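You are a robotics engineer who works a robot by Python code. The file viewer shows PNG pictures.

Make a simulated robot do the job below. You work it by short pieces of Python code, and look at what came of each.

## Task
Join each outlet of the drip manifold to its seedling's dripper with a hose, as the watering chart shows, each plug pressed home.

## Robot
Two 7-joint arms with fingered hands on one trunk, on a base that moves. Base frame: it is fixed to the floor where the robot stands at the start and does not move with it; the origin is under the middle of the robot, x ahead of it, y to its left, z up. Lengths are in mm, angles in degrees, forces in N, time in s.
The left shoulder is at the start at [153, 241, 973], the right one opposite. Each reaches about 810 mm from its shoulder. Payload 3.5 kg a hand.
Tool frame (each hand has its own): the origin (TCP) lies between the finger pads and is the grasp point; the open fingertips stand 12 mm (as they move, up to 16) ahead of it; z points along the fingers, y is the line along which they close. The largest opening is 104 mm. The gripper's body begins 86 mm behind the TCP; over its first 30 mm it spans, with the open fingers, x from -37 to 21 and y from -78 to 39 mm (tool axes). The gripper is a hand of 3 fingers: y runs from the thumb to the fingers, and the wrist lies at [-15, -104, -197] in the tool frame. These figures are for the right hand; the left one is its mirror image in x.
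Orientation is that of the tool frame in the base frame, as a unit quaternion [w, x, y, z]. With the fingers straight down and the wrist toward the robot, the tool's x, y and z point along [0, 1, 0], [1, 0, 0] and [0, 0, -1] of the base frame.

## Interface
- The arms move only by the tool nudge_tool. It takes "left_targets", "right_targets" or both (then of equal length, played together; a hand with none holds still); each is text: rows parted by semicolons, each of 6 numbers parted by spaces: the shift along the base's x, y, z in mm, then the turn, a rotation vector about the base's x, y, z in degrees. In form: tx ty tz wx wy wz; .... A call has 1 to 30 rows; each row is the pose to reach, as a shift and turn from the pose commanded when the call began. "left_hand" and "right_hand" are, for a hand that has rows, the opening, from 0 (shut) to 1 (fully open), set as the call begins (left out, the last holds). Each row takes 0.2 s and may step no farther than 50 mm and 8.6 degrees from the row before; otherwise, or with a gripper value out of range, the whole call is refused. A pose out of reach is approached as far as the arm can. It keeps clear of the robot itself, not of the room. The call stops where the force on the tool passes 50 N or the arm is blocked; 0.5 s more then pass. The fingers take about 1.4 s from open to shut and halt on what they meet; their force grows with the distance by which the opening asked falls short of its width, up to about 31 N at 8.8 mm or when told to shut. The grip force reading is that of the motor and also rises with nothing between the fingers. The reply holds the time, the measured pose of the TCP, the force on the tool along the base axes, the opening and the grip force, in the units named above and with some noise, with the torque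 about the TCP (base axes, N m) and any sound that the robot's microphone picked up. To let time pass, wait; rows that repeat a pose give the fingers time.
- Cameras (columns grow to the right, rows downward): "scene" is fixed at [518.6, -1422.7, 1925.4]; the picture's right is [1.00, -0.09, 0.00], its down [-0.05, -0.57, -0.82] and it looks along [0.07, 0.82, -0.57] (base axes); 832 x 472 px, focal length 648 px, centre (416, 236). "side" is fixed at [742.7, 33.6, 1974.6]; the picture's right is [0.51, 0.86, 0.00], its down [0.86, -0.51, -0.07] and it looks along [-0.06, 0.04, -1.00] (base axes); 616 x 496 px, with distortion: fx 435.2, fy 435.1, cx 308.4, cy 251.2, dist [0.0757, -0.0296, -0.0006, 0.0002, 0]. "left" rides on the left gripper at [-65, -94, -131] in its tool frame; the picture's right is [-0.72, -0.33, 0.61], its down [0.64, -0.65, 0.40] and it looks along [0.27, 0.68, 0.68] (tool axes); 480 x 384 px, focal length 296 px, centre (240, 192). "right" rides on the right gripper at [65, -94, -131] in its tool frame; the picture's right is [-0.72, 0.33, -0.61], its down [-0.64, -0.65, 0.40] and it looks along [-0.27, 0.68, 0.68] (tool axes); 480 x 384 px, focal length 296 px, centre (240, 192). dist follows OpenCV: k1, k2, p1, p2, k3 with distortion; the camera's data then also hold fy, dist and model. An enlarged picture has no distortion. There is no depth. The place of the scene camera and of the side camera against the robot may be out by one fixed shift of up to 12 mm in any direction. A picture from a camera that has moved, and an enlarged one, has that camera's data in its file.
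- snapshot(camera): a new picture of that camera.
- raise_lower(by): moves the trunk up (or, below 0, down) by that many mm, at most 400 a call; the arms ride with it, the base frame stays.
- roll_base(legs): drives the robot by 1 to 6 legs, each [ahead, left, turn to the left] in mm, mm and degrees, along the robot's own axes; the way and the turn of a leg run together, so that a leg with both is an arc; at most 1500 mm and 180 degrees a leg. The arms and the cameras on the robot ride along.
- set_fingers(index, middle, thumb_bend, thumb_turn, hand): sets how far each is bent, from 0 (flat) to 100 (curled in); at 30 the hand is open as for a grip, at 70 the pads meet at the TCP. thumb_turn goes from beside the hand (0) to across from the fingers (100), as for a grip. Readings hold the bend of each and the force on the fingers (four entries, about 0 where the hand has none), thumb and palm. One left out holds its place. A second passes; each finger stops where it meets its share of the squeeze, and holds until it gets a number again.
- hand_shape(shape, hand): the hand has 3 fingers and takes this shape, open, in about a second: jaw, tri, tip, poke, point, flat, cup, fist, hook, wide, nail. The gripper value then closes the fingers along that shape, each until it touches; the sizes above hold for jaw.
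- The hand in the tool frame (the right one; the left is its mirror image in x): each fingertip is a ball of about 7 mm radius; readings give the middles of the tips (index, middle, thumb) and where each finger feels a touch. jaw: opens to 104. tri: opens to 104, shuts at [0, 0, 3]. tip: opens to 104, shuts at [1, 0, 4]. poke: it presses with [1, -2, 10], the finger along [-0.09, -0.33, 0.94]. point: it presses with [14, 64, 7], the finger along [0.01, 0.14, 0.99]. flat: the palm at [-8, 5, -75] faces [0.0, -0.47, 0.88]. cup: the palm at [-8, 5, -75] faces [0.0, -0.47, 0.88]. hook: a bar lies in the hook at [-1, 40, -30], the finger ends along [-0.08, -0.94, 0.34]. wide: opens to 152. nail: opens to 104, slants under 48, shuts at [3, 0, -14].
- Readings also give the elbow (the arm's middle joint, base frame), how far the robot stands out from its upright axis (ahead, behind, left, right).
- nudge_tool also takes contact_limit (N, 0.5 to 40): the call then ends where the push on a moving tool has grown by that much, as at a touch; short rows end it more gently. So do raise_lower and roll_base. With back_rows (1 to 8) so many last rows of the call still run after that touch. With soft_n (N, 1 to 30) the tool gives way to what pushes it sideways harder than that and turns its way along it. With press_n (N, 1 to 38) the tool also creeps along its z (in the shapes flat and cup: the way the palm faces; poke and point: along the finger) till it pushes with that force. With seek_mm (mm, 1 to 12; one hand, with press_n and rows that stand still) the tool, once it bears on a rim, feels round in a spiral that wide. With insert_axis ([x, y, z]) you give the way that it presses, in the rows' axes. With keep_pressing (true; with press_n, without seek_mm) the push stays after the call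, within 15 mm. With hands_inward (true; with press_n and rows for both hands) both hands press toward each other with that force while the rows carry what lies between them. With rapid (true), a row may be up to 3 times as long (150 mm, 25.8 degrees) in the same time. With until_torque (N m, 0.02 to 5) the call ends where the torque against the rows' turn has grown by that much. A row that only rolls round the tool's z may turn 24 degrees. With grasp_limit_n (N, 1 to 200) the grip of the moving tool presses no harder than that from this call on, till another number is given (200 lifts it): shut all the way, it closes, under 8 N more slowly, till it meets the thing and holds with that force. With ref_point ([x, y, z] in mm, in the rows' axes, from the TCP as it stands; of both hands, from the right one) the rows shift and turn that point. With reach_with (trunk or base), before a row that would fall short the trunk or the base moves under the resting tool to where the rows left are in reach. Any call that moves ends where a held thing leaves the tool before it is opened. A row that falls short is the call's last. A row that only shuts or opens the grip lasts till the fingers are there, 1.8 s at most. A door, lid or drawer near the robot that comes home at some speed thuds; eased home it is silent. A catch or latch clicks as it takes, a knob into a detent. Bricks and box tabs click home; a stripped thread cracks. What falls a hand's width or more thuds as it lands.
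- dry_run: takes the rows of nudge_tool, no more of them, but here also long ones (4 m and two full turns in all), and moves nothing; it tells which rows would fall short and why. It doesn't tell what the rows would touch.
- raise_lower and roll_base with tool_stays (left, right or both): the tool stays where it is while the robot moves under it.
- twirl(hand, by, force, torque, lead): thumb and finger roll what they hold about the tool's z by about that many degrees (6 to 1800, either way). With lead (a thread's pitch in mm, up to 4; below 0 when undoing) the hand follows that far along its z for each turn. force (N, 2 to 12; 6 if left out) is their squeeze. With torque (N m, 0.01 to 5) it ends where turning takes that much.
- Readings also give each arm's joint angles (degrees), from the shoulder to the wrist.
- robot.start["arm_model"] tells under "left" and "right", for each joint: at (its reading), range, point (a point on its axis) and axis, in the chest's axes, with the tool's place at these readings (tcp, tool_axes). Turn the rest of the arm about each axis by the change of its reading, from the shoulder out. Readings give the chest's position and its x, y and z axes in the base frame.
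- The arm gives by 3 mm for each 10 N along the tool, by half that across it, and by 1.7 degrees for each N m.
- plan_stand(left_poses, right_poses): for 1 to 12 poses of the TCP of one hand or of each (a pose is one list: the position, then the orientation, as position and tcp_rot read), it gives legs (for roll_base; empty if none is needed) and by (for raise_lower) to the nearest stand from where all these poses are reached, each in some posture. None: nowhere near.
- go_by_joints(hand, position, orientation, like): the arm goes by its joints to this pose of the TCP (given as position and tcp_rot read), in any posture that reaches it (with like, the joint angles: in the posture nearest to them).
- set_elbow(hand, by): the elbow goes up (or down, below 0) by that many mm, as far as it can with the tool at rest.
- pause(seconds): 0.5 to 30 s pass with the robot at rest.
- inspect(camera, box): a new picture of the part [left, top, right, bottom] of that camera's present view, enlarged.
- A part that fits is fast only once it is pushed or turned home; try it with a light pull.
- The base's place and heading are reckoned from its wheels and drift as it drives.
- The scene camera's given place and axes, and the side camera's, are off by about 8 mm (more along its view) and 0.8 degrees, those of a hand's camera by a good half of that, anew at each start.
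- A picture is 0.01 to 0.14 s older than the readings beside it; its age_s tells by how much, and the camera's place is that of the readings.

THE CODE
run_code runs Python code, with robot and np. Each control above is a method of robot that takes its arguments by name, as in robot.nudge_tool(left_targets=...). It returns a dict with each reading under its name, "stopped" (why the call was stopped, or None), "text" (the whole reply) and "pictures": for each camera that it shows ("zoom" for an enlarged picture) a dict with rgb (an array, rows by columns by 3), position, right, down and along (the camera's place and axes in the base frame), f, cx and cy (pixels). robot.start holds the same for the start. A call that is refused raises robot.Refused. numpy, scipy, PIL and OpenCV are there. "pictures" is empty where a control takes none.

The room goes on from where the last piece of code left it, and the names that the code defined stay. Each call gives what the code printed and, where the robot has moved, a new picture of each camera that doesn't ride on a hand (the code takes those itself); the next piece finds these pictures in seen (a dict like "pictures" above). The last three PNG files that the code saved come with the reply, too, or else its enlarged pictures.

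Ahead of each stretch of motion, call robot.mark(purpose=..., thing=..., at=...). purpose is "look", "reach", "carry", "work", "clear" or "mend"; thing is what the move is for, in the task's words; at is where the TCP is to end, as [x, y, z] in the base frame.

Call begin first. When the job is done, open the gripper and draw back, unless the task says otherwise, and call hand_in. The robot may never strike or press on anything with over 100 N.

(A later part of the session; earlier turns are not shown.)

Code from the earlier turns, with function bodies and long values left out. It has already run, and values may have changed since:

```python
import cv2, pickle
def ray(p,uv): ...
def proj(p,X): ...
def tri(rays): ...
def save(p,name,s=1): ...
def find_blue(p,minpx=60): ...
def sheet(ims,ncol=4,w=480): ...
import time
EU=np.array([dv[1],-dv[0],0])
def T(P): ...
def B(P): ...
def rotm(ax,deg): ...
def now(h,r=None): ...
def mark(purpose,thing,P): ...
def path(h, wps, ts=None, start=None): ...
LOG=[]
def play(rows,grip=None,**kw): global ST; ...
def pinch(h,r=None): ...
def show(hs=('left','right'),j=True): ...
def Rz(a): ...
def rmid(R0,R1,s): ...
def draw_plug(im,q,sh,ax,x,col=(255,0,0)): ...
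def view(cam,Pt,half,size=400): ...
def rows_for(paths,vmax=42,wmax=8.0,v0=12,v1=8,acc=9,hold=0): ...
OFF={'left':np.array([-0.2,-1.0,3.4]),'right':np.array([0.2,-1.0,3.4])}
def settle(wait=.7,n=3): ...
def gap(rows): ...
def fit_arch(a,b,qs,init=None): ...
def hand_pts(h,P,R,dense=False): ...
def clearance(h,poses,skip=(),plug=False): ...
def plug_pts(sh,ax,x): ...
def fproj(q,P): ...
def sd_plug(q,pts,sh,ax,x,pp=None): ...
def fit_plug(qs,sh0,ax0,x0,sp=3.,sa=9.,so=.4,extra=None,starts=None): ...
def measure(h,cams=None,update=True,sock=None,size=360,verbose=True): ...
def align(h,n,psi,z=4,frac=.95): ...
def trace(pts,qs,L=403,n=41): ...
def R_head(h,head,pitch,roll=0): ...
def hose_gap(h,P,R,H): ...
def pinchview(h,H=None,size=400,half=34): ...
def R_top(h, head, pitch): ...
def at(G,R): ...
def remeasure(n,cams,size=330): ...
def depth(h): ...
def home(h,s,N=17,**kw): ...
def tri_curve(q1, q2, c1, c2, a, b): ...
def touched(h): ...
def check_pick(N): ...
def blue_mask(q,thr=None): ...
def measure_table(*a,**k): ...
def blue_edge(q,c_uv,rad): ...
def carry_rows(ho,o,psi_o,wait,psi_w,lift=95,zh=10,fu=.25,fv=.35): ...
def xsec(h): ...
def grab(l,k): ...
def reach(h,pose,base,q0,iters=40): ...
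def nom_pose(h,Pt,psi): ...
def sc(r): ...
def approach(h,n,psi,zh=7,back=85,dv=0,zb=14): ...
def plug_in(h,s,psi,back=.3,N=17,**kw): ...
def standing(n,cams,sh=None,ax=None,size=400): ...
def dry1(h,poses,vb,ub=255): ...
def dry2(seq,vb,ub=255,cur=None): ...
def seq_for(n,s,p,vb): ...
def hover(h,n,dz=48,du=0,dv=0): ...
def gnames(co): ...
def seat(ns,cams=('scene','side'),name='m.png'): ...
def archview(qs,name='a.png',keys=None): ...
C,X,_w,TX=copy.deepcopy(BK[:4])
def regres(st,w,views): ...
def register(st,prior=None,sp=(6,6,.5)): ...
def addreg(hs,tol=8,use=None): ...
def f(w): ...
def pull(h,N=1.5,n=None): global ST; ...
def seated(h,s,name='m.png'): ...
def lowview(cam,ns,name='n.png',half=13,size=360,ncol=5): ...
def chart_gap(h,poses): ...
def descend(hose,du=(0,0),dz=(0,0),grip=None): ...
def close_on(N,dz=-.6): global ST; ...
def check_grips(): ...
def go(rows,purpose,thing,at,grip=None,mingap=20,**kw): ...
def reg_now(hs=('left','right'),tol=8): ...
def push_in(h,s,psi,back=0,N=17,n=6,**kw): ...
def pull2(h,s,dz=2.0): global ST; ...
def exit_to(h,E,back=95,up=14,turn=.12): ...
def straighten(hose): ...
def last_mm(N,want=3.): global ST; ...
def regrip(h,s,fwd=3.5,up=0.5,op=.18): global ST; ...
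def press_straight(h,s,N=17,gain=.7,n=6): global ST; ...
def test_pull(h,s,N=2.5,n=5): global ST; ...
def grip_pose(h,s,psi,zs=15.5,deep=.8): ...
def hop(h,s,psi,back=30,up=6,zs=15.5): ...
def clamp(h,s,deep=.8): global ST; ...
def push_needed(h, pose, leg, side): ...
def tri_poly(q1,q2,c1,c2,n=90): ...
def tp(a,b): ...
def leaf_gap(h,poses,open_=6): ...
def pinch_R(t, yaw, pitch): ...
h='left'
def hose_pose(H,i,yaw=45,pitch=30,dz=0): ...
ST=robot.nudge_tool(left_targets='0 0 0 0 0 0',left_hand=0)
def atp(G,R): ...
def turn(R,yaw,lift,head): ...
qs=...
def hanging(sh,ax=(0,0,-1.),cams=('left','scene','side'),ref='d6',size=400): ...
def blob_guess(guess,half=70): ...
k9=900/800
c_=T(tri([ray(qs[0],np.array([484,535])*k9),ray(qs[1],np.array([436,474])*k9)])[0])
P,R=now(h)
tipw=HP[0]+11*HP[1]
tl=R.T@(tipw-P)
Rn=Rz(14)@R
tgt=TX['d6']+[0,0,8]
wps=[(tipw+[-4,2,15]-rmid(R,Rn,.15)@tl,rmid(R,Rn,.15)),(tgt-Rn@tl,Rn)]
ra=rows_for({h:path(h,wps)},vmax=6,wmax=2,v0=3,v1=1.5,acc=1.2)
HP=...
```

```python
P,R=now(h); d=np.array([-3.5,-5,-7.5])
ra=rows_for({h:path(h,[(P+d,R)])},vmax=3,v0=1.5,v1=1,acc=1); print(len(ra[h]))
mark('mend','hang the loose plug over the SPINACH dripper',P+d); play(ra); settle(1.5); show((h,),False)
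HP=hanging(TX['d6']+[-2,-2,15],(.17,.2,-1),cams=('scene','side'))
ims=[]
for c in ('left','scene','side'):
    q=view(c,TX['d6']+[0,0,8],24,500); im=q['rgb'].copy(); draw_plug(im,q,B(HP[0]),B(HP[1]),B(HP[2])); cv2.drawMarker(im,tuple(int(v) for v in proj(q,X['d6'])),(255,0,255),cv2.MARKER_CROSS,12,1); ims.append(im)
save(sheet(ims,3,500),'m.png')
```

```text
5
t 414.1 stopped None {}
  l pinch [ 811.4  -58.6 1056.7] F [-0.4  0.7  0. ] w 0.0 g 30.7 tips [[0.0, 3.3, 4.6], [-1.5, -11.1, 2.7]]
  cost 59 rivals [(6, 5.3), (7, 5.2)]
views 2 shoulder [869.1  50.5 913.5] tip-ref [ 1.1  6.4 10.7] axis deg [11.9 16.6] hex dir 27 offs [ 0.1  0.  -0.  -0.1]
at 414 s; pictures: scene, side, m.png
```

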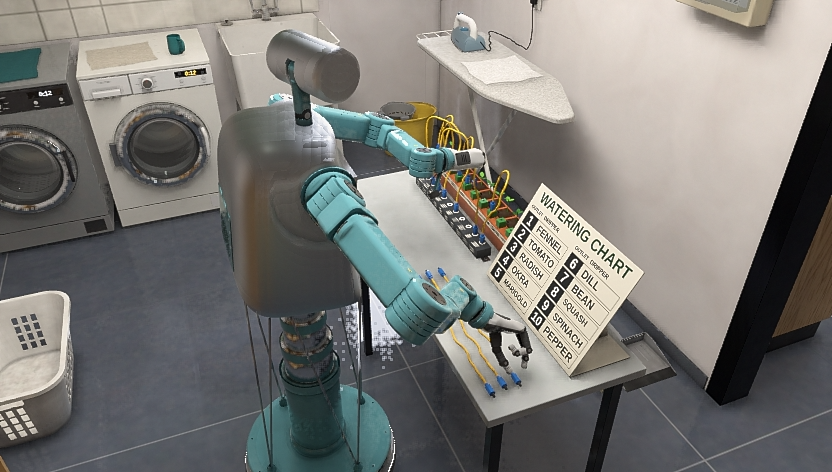

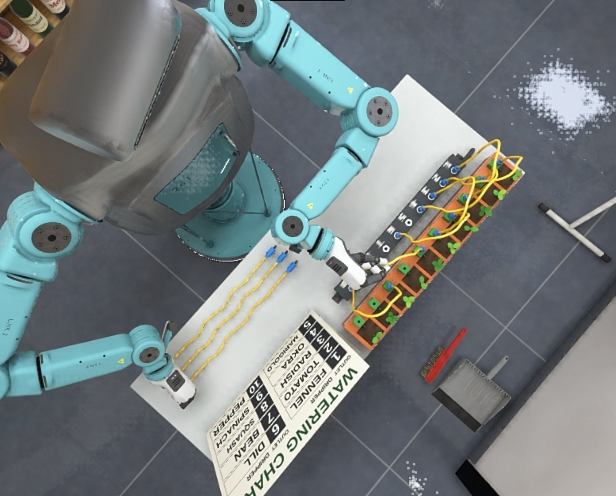

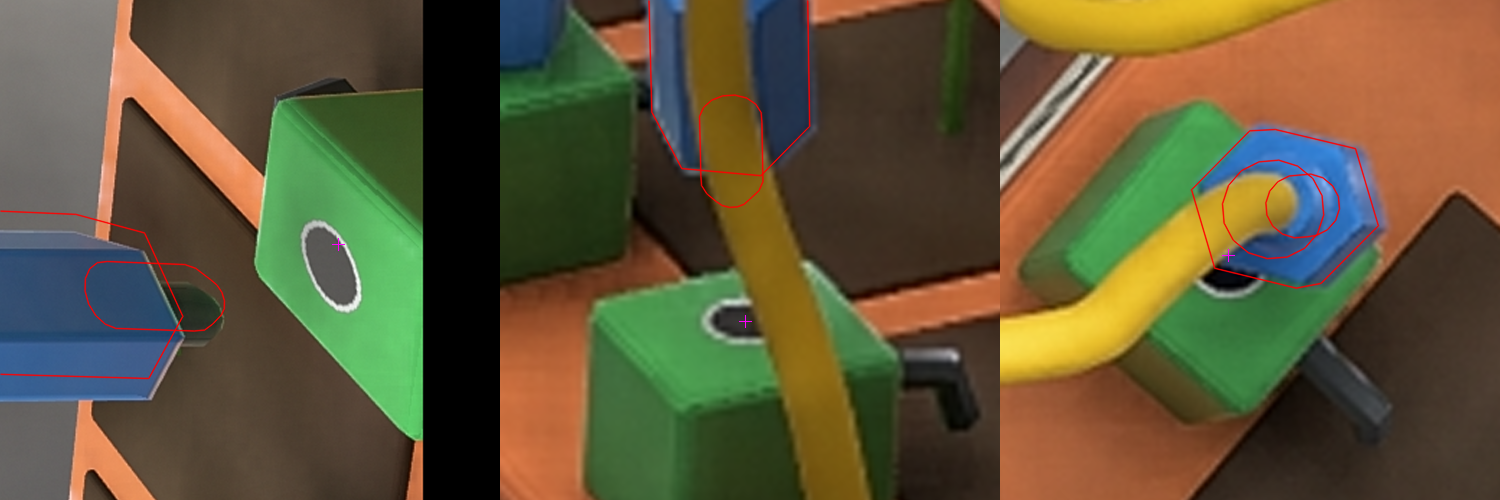

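```python
import inspect as _ins
print()
print(HP)
print(now('left'), now('right'))
```

```text
zoom (cam, box) | Rc (p) | ray (p, uv) | proj (p, X) | onz (p, uv, z) | tri (rays) | save (p, name, s=1) | hsv (p) | find_holes (p, minpx=12) | find_blue (p, minpx=60) | sheet (ims, ncol=4, w=480) | corr (p, c) | unpack (x) | T (P) | B (P) | ortho (p, cen, e1, e2, w, h, s=8) | rotm (ax, deg) | fk (h, q, full=False) | ik (h, P, R, q0, wq=0.02, qpref=None, iters=60) | R_pick (h, al) | R_ins (h, al, psi) | quat (R) | qmat (q) | brief (r, keys=('position', 'wrist_force', 'grip_width', 'gripper_force', 'joint angles')) | zoom_at (cam, P, half, base=None) | tool (r, h) | wcorr (p, W) | cam_w (cam, p, st=None) | landmarks (cam, use, tol=6, tile=(100, 80), show=False) | f (w) | BA (verbose=True) | leg_to (Pw, heading) | Rw (st=None) | o2t (P, R=None) | t2o (P, R=None) | now (h, r=None) | mark (purpose, thing, P) | path (h, wps, ts=None, start=None) | rows_for (paths, vmax=42, wmax=8.0, v0=12, v1=8, acc=9, hold=0) | txt (h, poses, start=None) | play (rows, grip=None, **kw) | dry (rows) | tips (h, r=None) | pinch (h, r=None) | show (hs=('left', 'right'), j=True) | pick_pose (h, n, dz=0, du=0.0) | refresh (n=4) | circ (im, q, W, r=7, col=(255, 0, 0)) | tipview (h, cam, half=30) | R_pk (h, yaw=0) | stay (hs, n) | set_hold (h, n) | Rz (a) | R_up (h, psi) | tip_pose (h, Pt, psi) | tip_now (h) | rmid (R0, R1, s) | plug_pts (sh, ax, x) | draw_plug (im, q, sh, ax, x, col=(255, 0, 0)) | zoom_c (cam, Pw, half) | crop (im, q, Pw, half, size=400) | view (cam, Pt, half, size=400) | plugview (h, cams, half=32, size=400, sock=None) | blue_edge (q, c_uv, rad) | sd_hull (pts, P) | sd_plug (q, pts, sh, ax, x, pp=None) | fit_plug (qs, sh0, ax0, x0, sp=3.0, sa=9.0, so=0.4, extra=None, starts=None) | measure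 (h, cams=None, update=True, sock=None, size=360, verbose=True) | press (h, N=13, n=5, shift=(0, 0, 0), seek=0) | sockview (n, cams, half=32, size=400) | enter (h, n, psi, frac=0.7, depth=7, bias=(0, 0)) | pull (h, N=1.5, n=None) | leave (h, end, back=60, side=0, up=35, grip=0.25, extra=None, other=None) | measure_table (*a, **k) | yellow (q) | carve (cen, half, box, step=3) | grab (l, k) | close_on (N, dz=-0.6) | carry_rows (ho, o, psi_o, wait, psi_w, lift=95, zh=10, fu=0.25, fv=0.35) | settle (wait=0.7, n=3) | FREE () | addviews (hs) | nm (n) | plug_in (h, s, psi, back=0.3, N=17, **kw) | join (a, b, delay) | gap (rows) | home (h, s, N=17, **kw) | arch0 (a, b, L=403, n=41) | fit_arch (a, b, qs, init=None) | hand_pts (h, P, R, dense=False) | clearance (h, poses, skip=(), plug=False) | blue_mask (q, thr=None) | fproj (q, P) | align (h, n, psi, z=4, frac=0.95) | trace (pts, qs, L=403, n=41) | R_head (h, head, pitch, roll=0) | hose_gap (h, P, R, H) | pinchview (h, H=None, size=400, half=34) | R_top (h, head, pitch) | at (G, R) | remeasure (n, cams, size=330) | depth (h) | press_straight (h, s, N=17, gain=0.7, n=6) | tri_curve (q1, q2, c1, c2, a, b) | touched (h) | descend (hose, du=(0, 0), dz=(0, 0), grip=None) | check_pick (N) | sc (r) | xsec (h) | reach (h, pose, base, q0, iters=40) | nom_pose (h, Pt, psi) | approach (h, n, psi, zh=7, back=85, dv=0, zb=14) | standing (n, cams, sh=None, ax=None, size=400) | dry1 (h, poses, vb, ub=255) | dry2 (seq, vb, ub=255, cur=None) | seq_for (n, s, p, vb) | hover (h, n, dz=48, du=0, dv=0) | gnames (co) | seat (ns, cams=('scene', 'side'), name='m.png') | archview (qs, name='a.png', keys=None) | regres (st, w, views) | register (st, prior=None, sp=(6, 6, 0.5)) | addreg (hs, tol=8, use=None) | seated (h, s, name='m.png') | lowview (cam, ns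, name='n.png', half=13, size=360, ncol=5) | chart_gap (h, poses) | check_grips () | go (rows, purpose, thing, at, grip=None, mingap=20, **kw) | reg_now (hs=('left', 'right'), tol=8) | push_in (h, s, psi, back=0, N=17, n=6, **kw) | pull2 (h, s, dz=2.0) | check_pull (h, s, N=2.5, n=5) | exit_to (h, E, back=95, up=14, turn=0.12) | straighten (hose) | last_mm (N, want=3.0) | regrip (h, s, fwd=3.5, up=0.5, op=0.18) | test_pull (h, s, N=2.5, n=5) | grip_pose (h, s, psi, zs=15.5, deep=0.8) | hop (h, s, psi, back=30, up=6, zs=15.5) | clamp (h, s, deep=0.8) | push_needed (h, pose, leg, side) | tri_poly (q1, q2, c1, c2, n=90) | tp (a, b) | leaf_gap (h, poses, open_=6) | pinch_R (t, yaw, pitch) | hose_pose (H, i, yaw=45, pitch=30, dz=0) | atp (G, R) | turn (R, yaw, lift, head) | hanging (sh, ax=(0, 0, -1.0), cams=('left', 'scene', 'side'), ref='d6', size=400) | blob_guess (guess, half=70) | 
(array([869.1,  50.5, 913.5]), array([ 0.2,  0.3, -0.9]), array([ 0.8, -0.6,  0. ]))
(array([ 812.7,  -62.3, 1060.4]), array([[ 0. ,  0.8,  0.6],
       [ 0.6, -0.4,  0.7],
       [ 0.8,  0.3, -0.5]])) (array([ 649.6, -620.8,  847.8]), array([[-0. ,  1. ,  0. ],
       [ 0.8,  0. , -0.6],
       [-0.6,  0. , -0.8]]))
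at 414 s; pictures: none, as the robot has not moved
```

```python
HP=hanging(HP[0],HP[1],cams=('left','scene','side'))
a=robot.snapshot(camera='scene')['pictures']['scene']
ims=[view('scene',np.array([850,0,950.]),190,700)['rgb'],view('side',np.array([850,0,950.]),190,700)['rgb']]
save(sheet(ims,2,700),'a.png')
save(robot.snapshot(camera='left')['pictures']['left']['rgb'],'n.png',2)
print(pinch('left'),TX['d6'],TX['o9'])
```

```text
cost 86 rivals []
views 3 shoulder [869.3  51.4 913.6] tip-ref [ 1.8  7.3 10.9] axis deg [14.1 16.9] hex dir 25 offs [ 0.  -1.5 -0.8 -0.   0.3 -0.9]
[ 811.4  -58.6 1056.7] [870.2  47.3 892.6] [809.2 -84.9 830.1]
at 414 s; pictures: m.png, a.png, n.png
```

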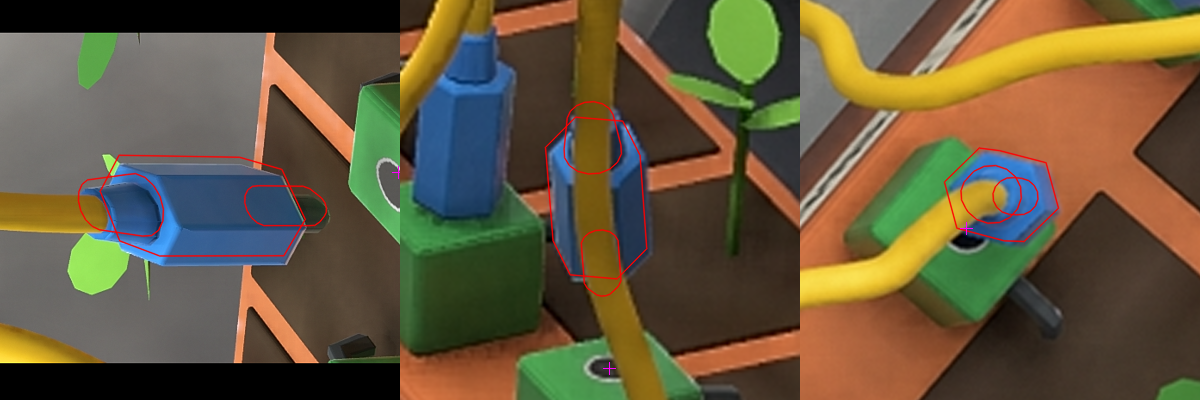

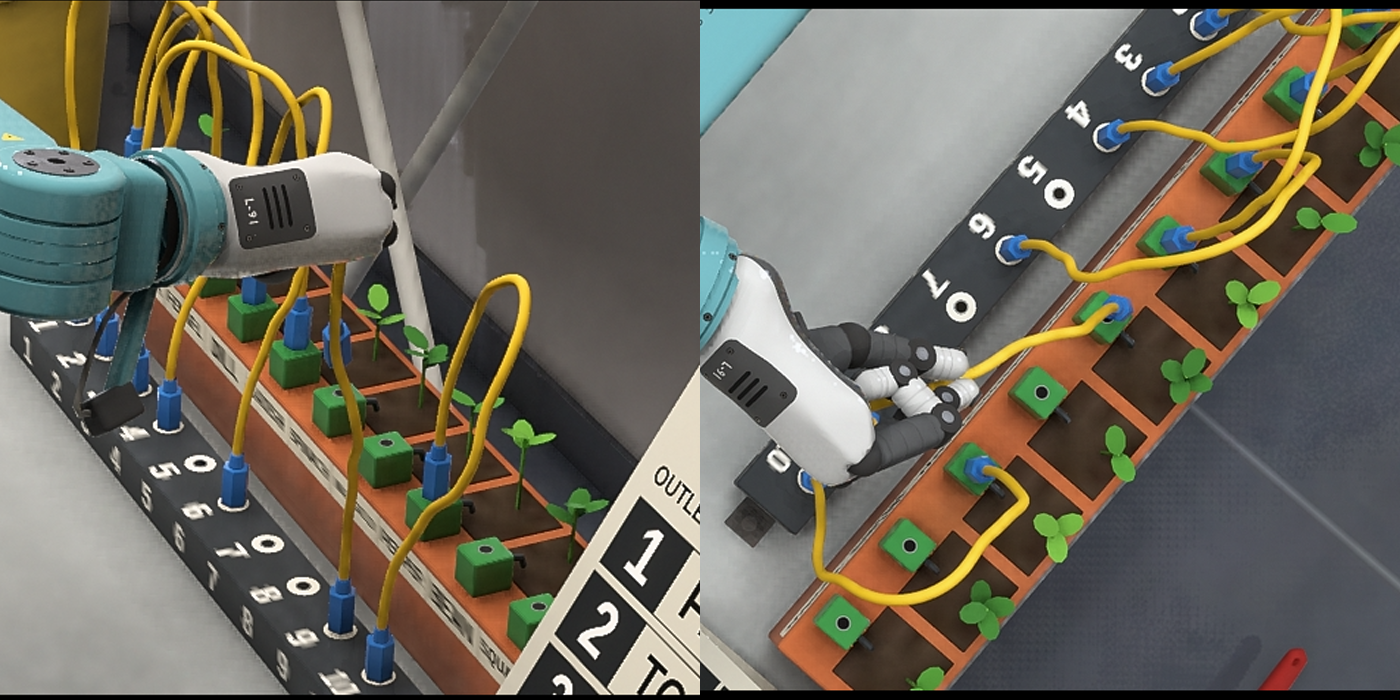

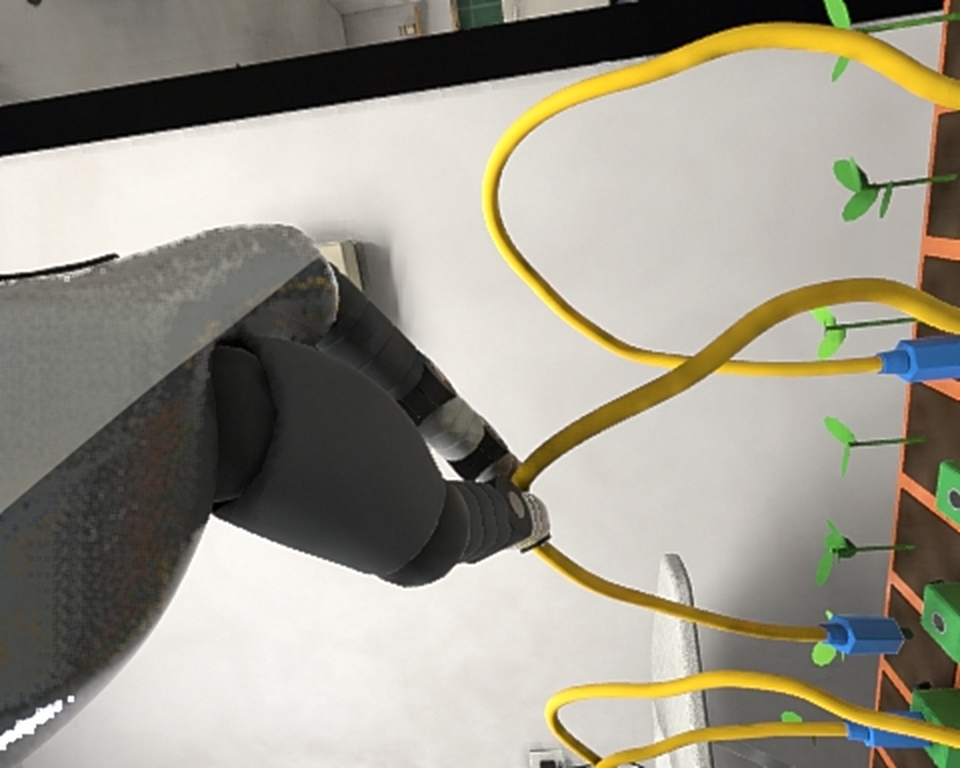

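```python
HP2=hanging(HP[0],HP[1],cams=('scene','side'))
d=(HP2[0]+11*HP2[1]-TX['d6']); print(d)
P,R=now('left'); G=pinch('left')
sh=np.array([-d[0]*.7,-d[1]*1.05,-(d[2]-4.5)])
print('shift',sh)
mark('mend','centre the hanging plug over the SPINACH dripper',P+sh)
play({'left':[(P+sh*.35,R),(P+sh*.8,R),(P+sh,R)]}); settle(1.0); show(('left',))
HP=hanging(HP2[0]+sh,HP2[1],cams=('scene','side'))
ims=[view(c,TX['d6']+[0,0,8],22,500)['rgb'] for c in ('left','scene','side')]
save(sheet(ims,3,500),'n.png')
```

```text
cost 58 rivals [(10, 4.9), (11, 4.7)]
views 2 shoulder [869.3  50.7 913.6] tip-ref [ 1.4  6.7 10.8] axis deg [12.5 16.9] hex dir 26 offs [ 0.1  0.  -0.  -0.1]
[ 1.4  6.7 10.8]
shift [-1.  -7.  -6.3]
t 415.2 stopped None {}
  l pinch [ 809.2  -64.3 1050.3] F [0.5 0.  0.2] w 0.0 g 31.0 tips [[0.0, 3.3, 4.6], [-1.5, -11.1, 2.7]] q [71, 17, -83, 109, -12, -106, 31]
  cost 59 rivals [(1, 2.2), (1, 2.2)]
views 2 shoulder [867.1  45.3 907. ] tip-ref [-0.7  1.1  4.2] axis deg [12.6 16.1] hex dir 25 offs [ 0.1 -0.  -0.  -0.1]
at 416 s; pictures: scene, side, m.png, n.png
```

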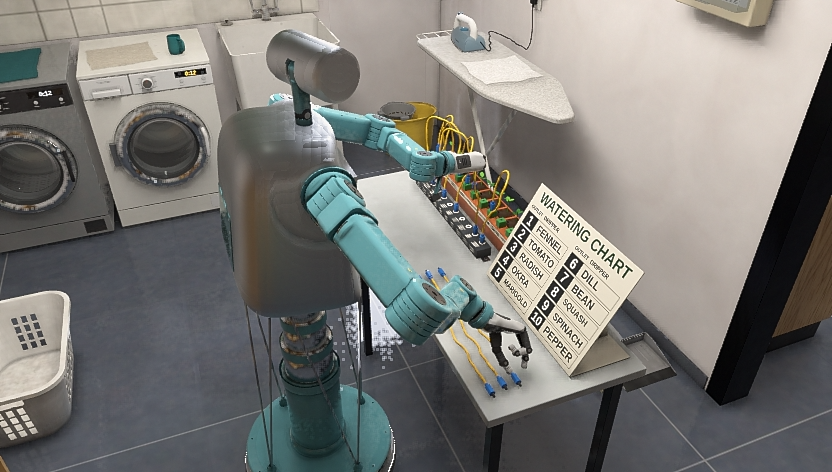

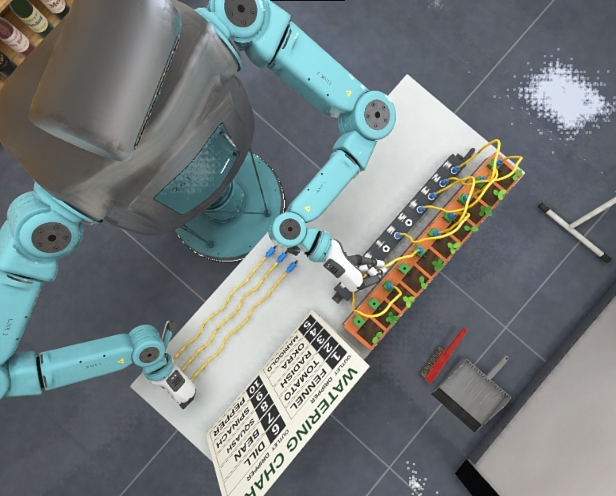

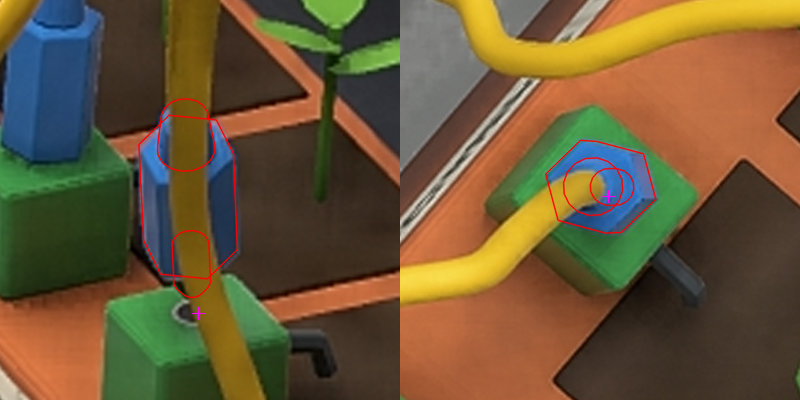

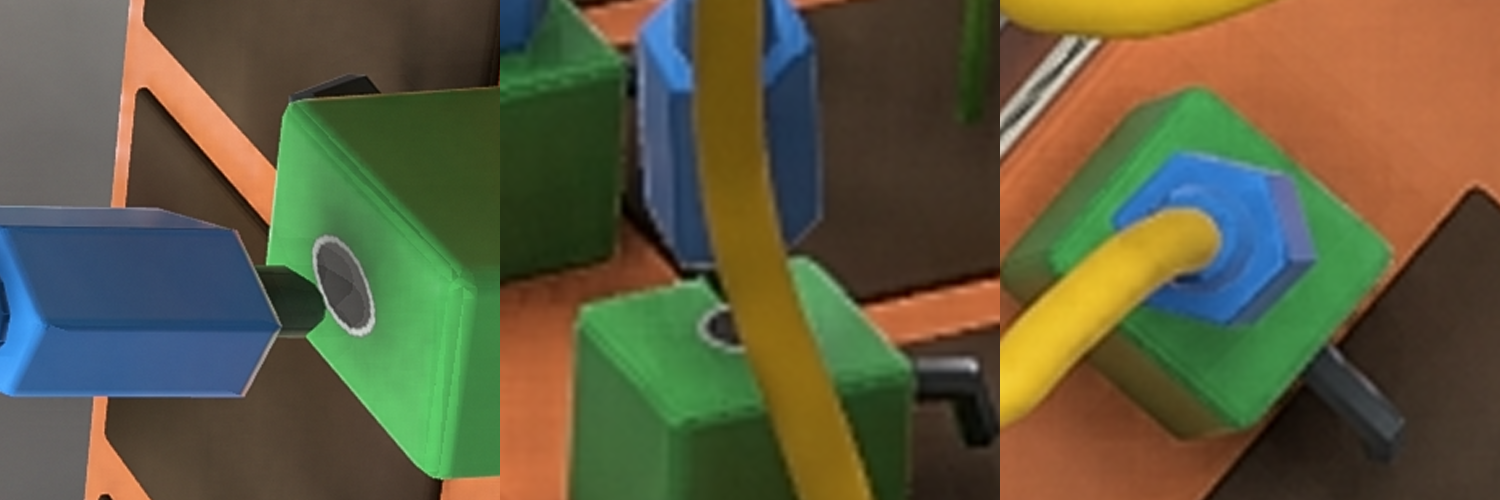

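```python
P,R=now('left')
st=[(0.9,-1,-2),(1.0,-1,-5.5),(1.8,0.3,-9),(3.2,3,-11.5)]
mark('mend','lower the plug into the SPINACH dripper',P+st[-1])
play({'left':[(P+np.array(s),R) for s in st]}); settle(1.0); show(('left',))
HP=hanging(TX['d6']+[-1.5,-2,5],HP[1],cams=('scene','side'))
ims=[view(c,TX['d6']+[0,0,10],26,500)['rgb'] for c in ('left','scene','side')]
save(sheet(ims,3,500),'n.png')
```

```text
t 416.8 stopped None {}
  l pinch [ 812.8  -60.9 1038.5] F [-0.2  0.1 -0.6] w 0.0 g 30.9 tips [[0.0, 3.3, 4.6], [-1.5, -11.1, 2.7]] q [70, 17, -84, 108, -13, -104, 32]
  cost 61 rivals [(1, 1.1), (1, 1.0)]
views 2 shoulder [868.6  46.4 902.4] tip-ref [ 0.5  1.4 -0.7] axis deg [11.3 12. ] hex dir 25 offs [-0.  0.  0.  0.]
at 417 s; pictures: scene, side, m.png, n.png
```

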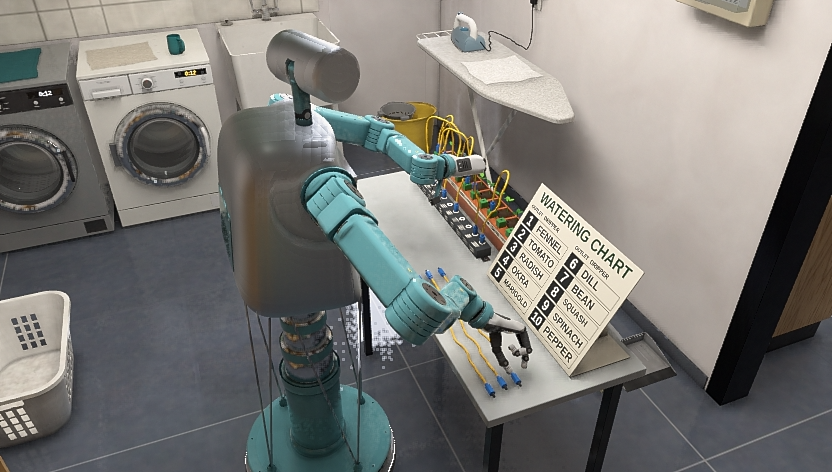

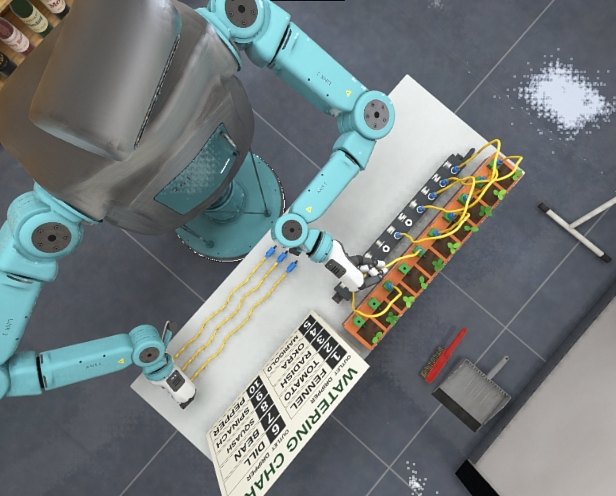

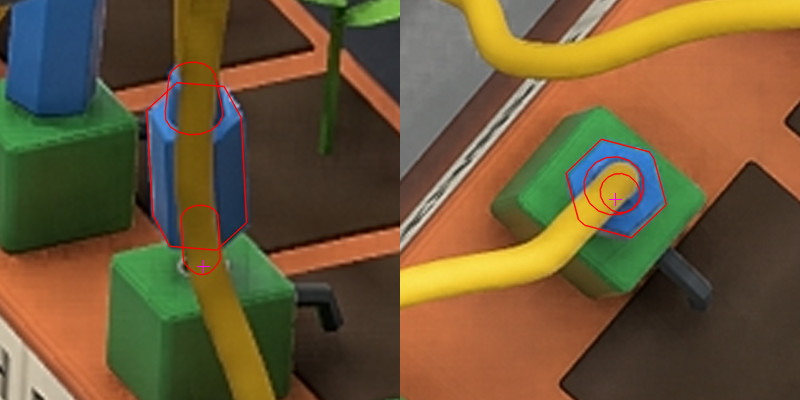

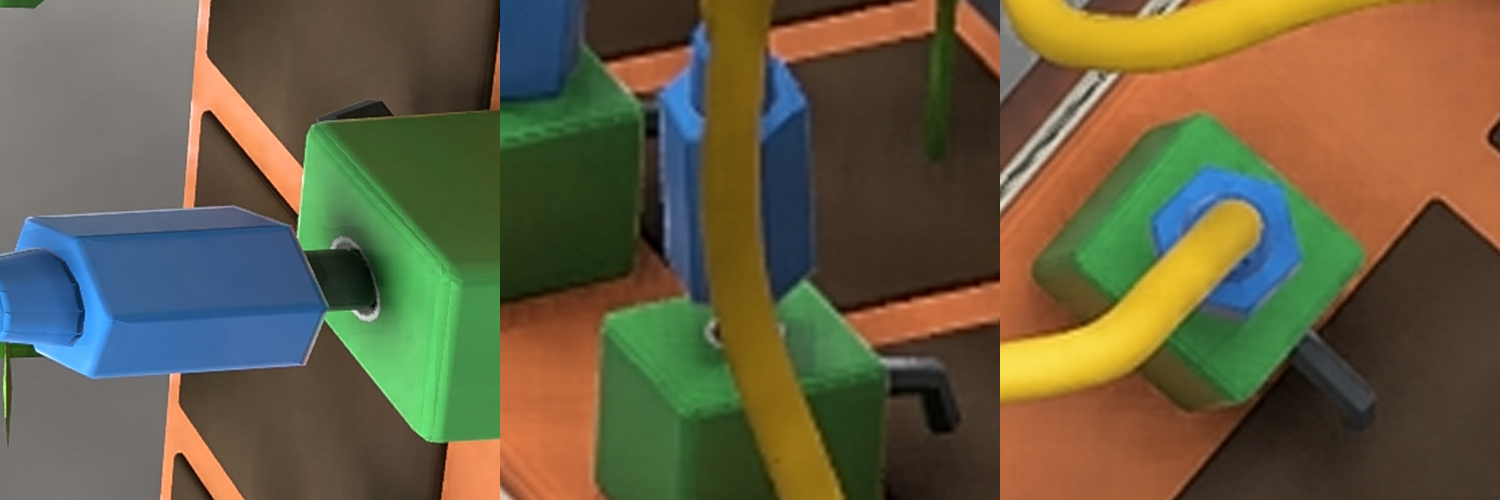

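```python
HP=hanging(HP[0],HP[1],cams=('left','scene','side'))
P,R=now('left')
st=[(1.5,2,-1.5),(4.5,6.5,-4),(8,12,-6.5),(10,15,-8)]
mark('mend','stand the plug upright in the SPINACH dripper',P+st[-1])
play({'left':[(P+np.array(s),R) for s in st]}); settle(1.0); show(('left',))
HP=hanging(TX['d6']+[0,0,6],(0.05,0.05,-1),cams=('left','scene','side'))
ims=[view(c,TX['d6']+[0,0,10],26,500)['rgb'] for c in ('left','scene','side')]
save(sheet(ims,3,500),'n.png')
```

```text
cost 98 rivals []
views 3 shoulder [868.1  47.5 902.2] tip-ref [ 0.1  2.4 -0.9] axis deg [11.9 11.3] hex dir 24 offs [ 0.1 -1.9 -1.3 -0.2  0.4 -0.9]
t 417.9 stopped None {}
  l pinch [ 824.3  -46.9 1030.1] F [0.3 0.9 1.5] w 0.0 g 31.2 tips [[0.0, 3.3, 4.6], [-1.5, -11.1, 2.7]] q [69, 20, -84, 107, -14, -101, 32]
  cost 83 rivals [(88, 1.2), (88, 1.2)]
views 3 shoulder [869.4  48.8 903. ] tip-ref [-0.4  0.8 -0.5] axis deg [ 2.2 -4.2] hex dir 23 offs [ 0.4 -1.4 -0.4 -0.5  0.1 -0.9]
at 418 s; pictures: scene, side, m.png, n.png
```

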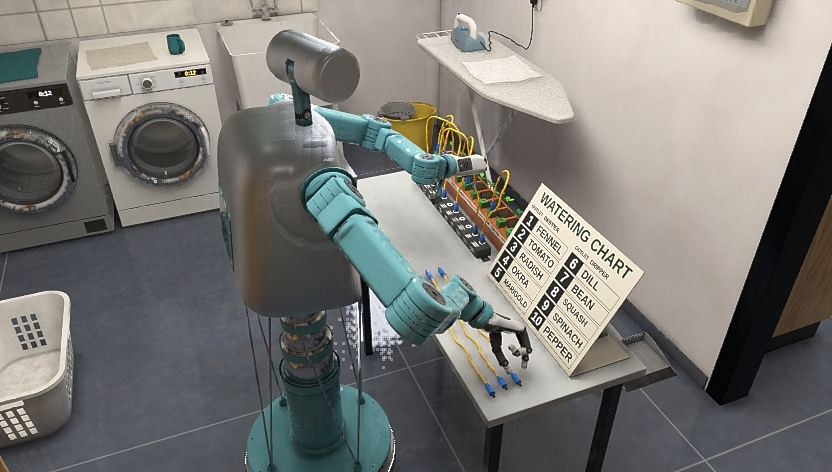

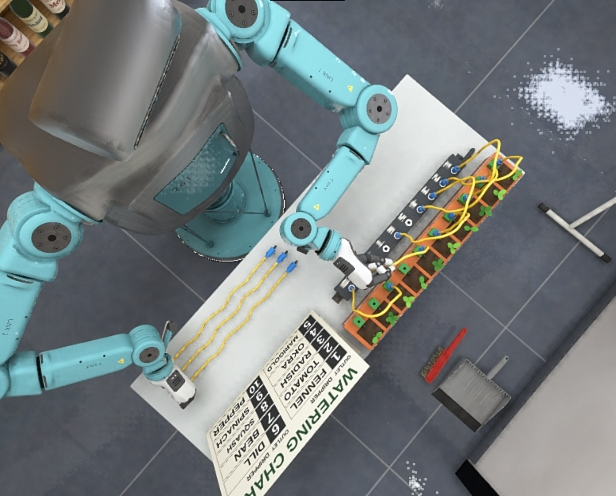

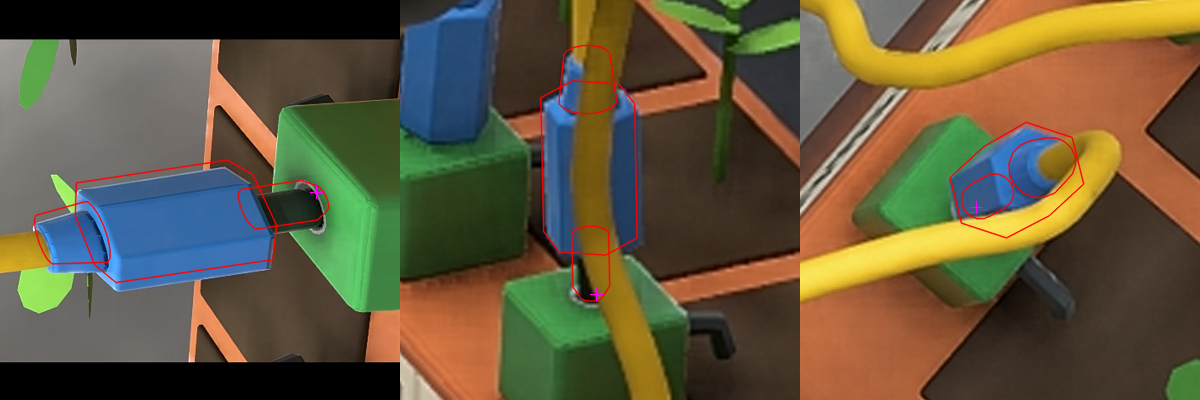

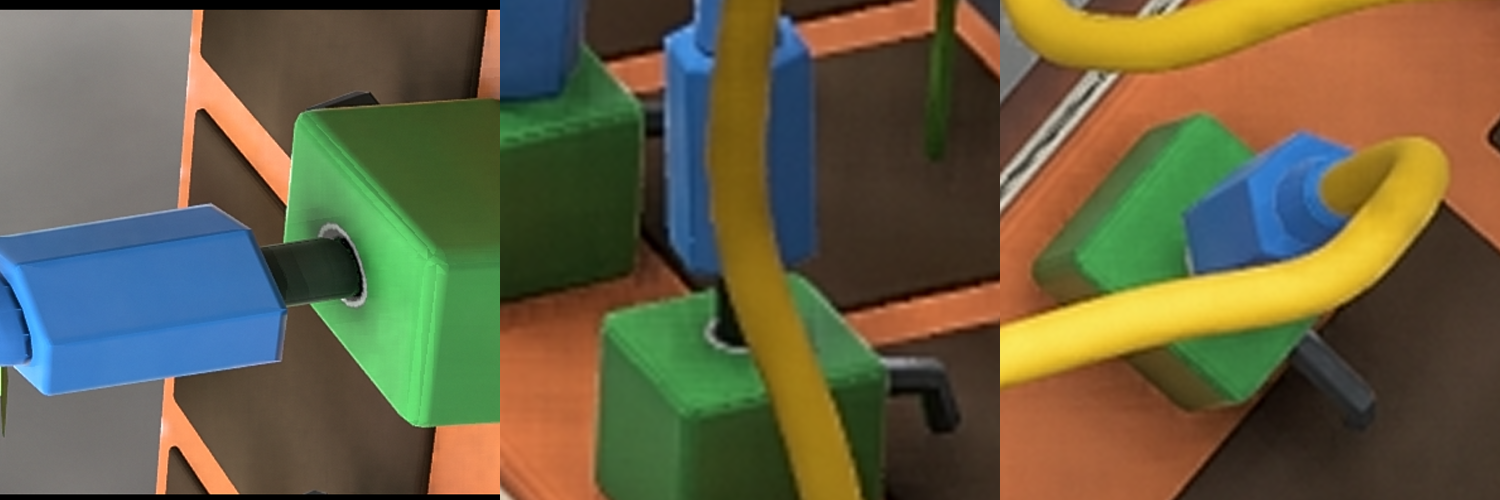

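```python
ims=[view(c,TX['d6']+[0,0,3],11,600)['rgb'] for c in ('left','scene')]
ims=[np.clip((im/255.)**.6*255,0,255).astype(np.uint8) for im in ims]
save(sheet(ims,2,600),'m.png')
ims=[view('scene',np.array([850,0,970.]),130,600)['rgb'],view('side',np.array([850,0,970.]),110,600)['rgb']]
save(sheet(ims,2,600),'a.png')
save(robot.snapshot(camera='left')['pictures']['left']['rgb'],'n.png',2)
```

```text
at 418 s; pictures: m.png, a.png, n.png
```

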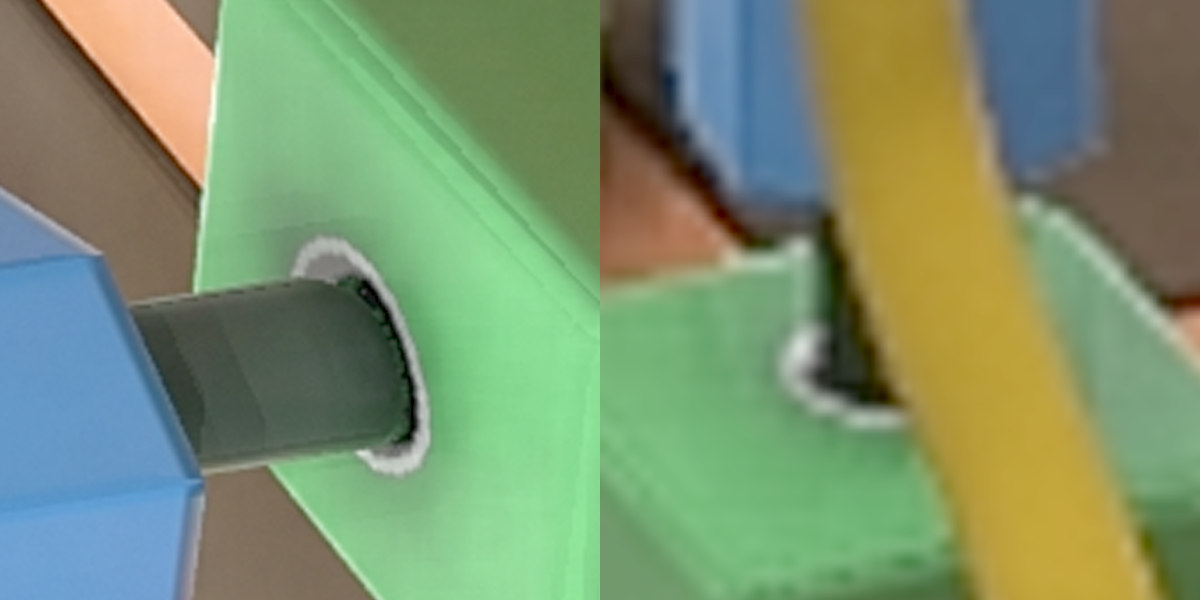

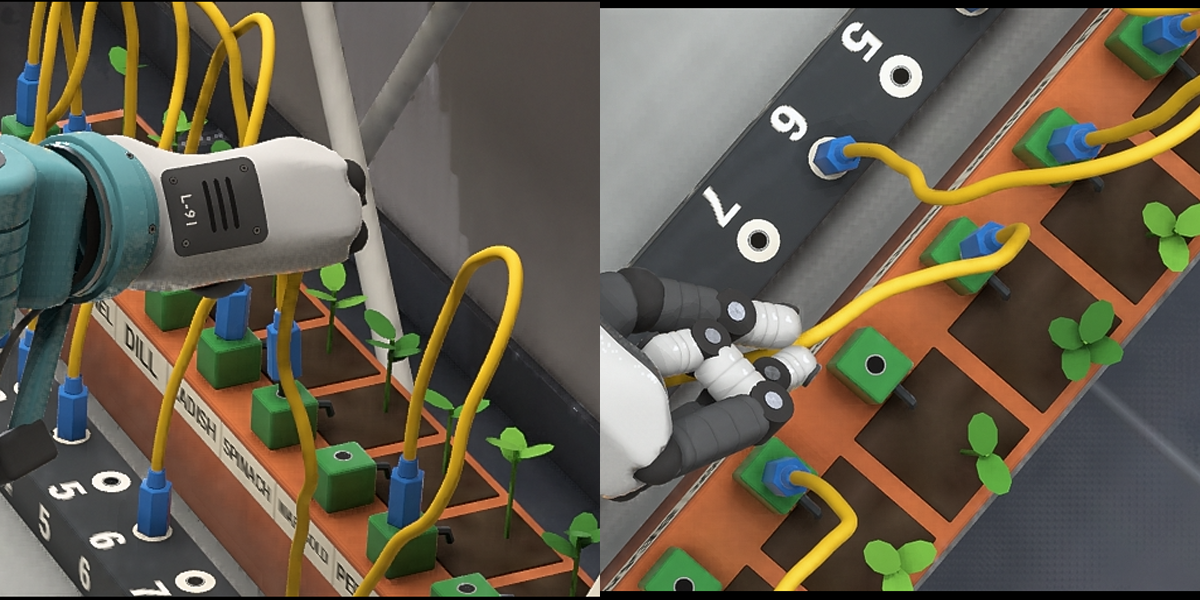

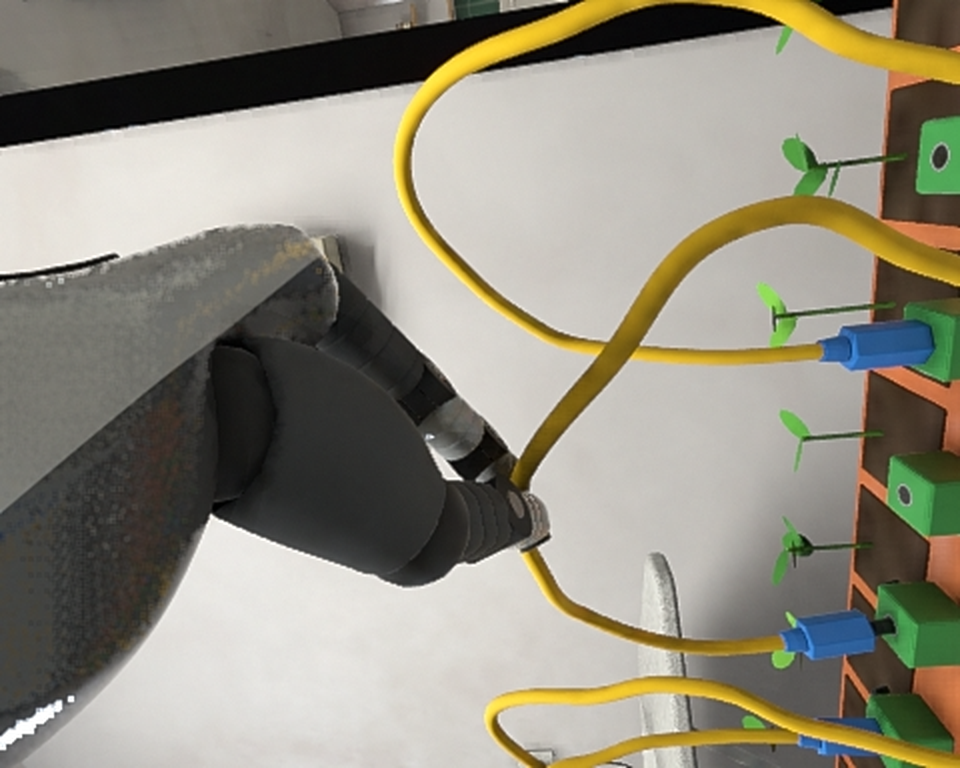

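```python
import re
print(len(LOG)); print(LOG[-1][:1500])
def parse(l):
    out={}
    m=re.search(r'time_s[^0-9]*([0-9.]+)',l); out['t']=m.group(1) if m else None
    return out
```

```text
144
time_s: 417.9
left_position: [801.8, 193.4, 1034.1]
left_tcp_rot: [-0.195, 0.614, 0.611, 0.46]
left_wrist_force: [0.0, 0.9, 1.5]
left_ft_torque: [0.0, -0.05, -0.01]
left_grip_width: 0.0
left_gripper_force: 31.2
left_shape: tip
left_bend: [68.0, 100.0, 70.0, 100.0]
left_finger forces: [0.1, 0.1, 0.0, 0.0, 0.0, 0.0]
left_fingertips: [[0.0, 3.3, 4.6], [9.0, -2.9, -58.9], [-1.5, -11.1, 2.7]]
left_joint angles: [69.4, 19.6, -83.6, 107.1, -13.6, -101.1, 32.5]
left_elbow: [507.5, 308.3, 1101.3]
right_position: [806.1, -402.6, 849.4]
right_tcp_rot: [0.25, 0.558, 0.774, -0.165]
right_wrist_force: [0.4, 0.4, 0.7]
right_ft_torque: [0.03, 0.01, -0.02]
right_grip_width: 22.6
right_gripper_force: 0.2
right_shape: tip
right_bend: [61.0, 93.0, 61.0, 100.0]
right_finger forces: [0.0, 0.1, 0.1, 0.0, 0.1, 0.0]
right_fingertips: [[-0.3, 17.6, 4.0], [-8.7, -4.2, -46.4], [0.3, -18.3, 2.8]]
right_joint angles: [46.1, 78.2, -83.4, 122.7, 1.4, -70.8, 63.9]
right_elbow: [568.5, -556.9, 1160.7]
left joints allow a turn about the tool's z of: [170.0, -100.0]
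trunk travel left (down, up): [-327.0, 427.0]
robot x, y, heading: [290.3, -90.5, 18.0]
stands out: [584.0, 240.0, 370.0, 596.0]
chest position: [333.2, -77.2, 1232.9]
chest axes: [[0.9466, 0.3041, -0.1066], [-0.3059, 0.9521, -0.0001], [0.1015, 0.0327, 0.9943]]
at 418 s; pictures: none, as the robot has not moved
```

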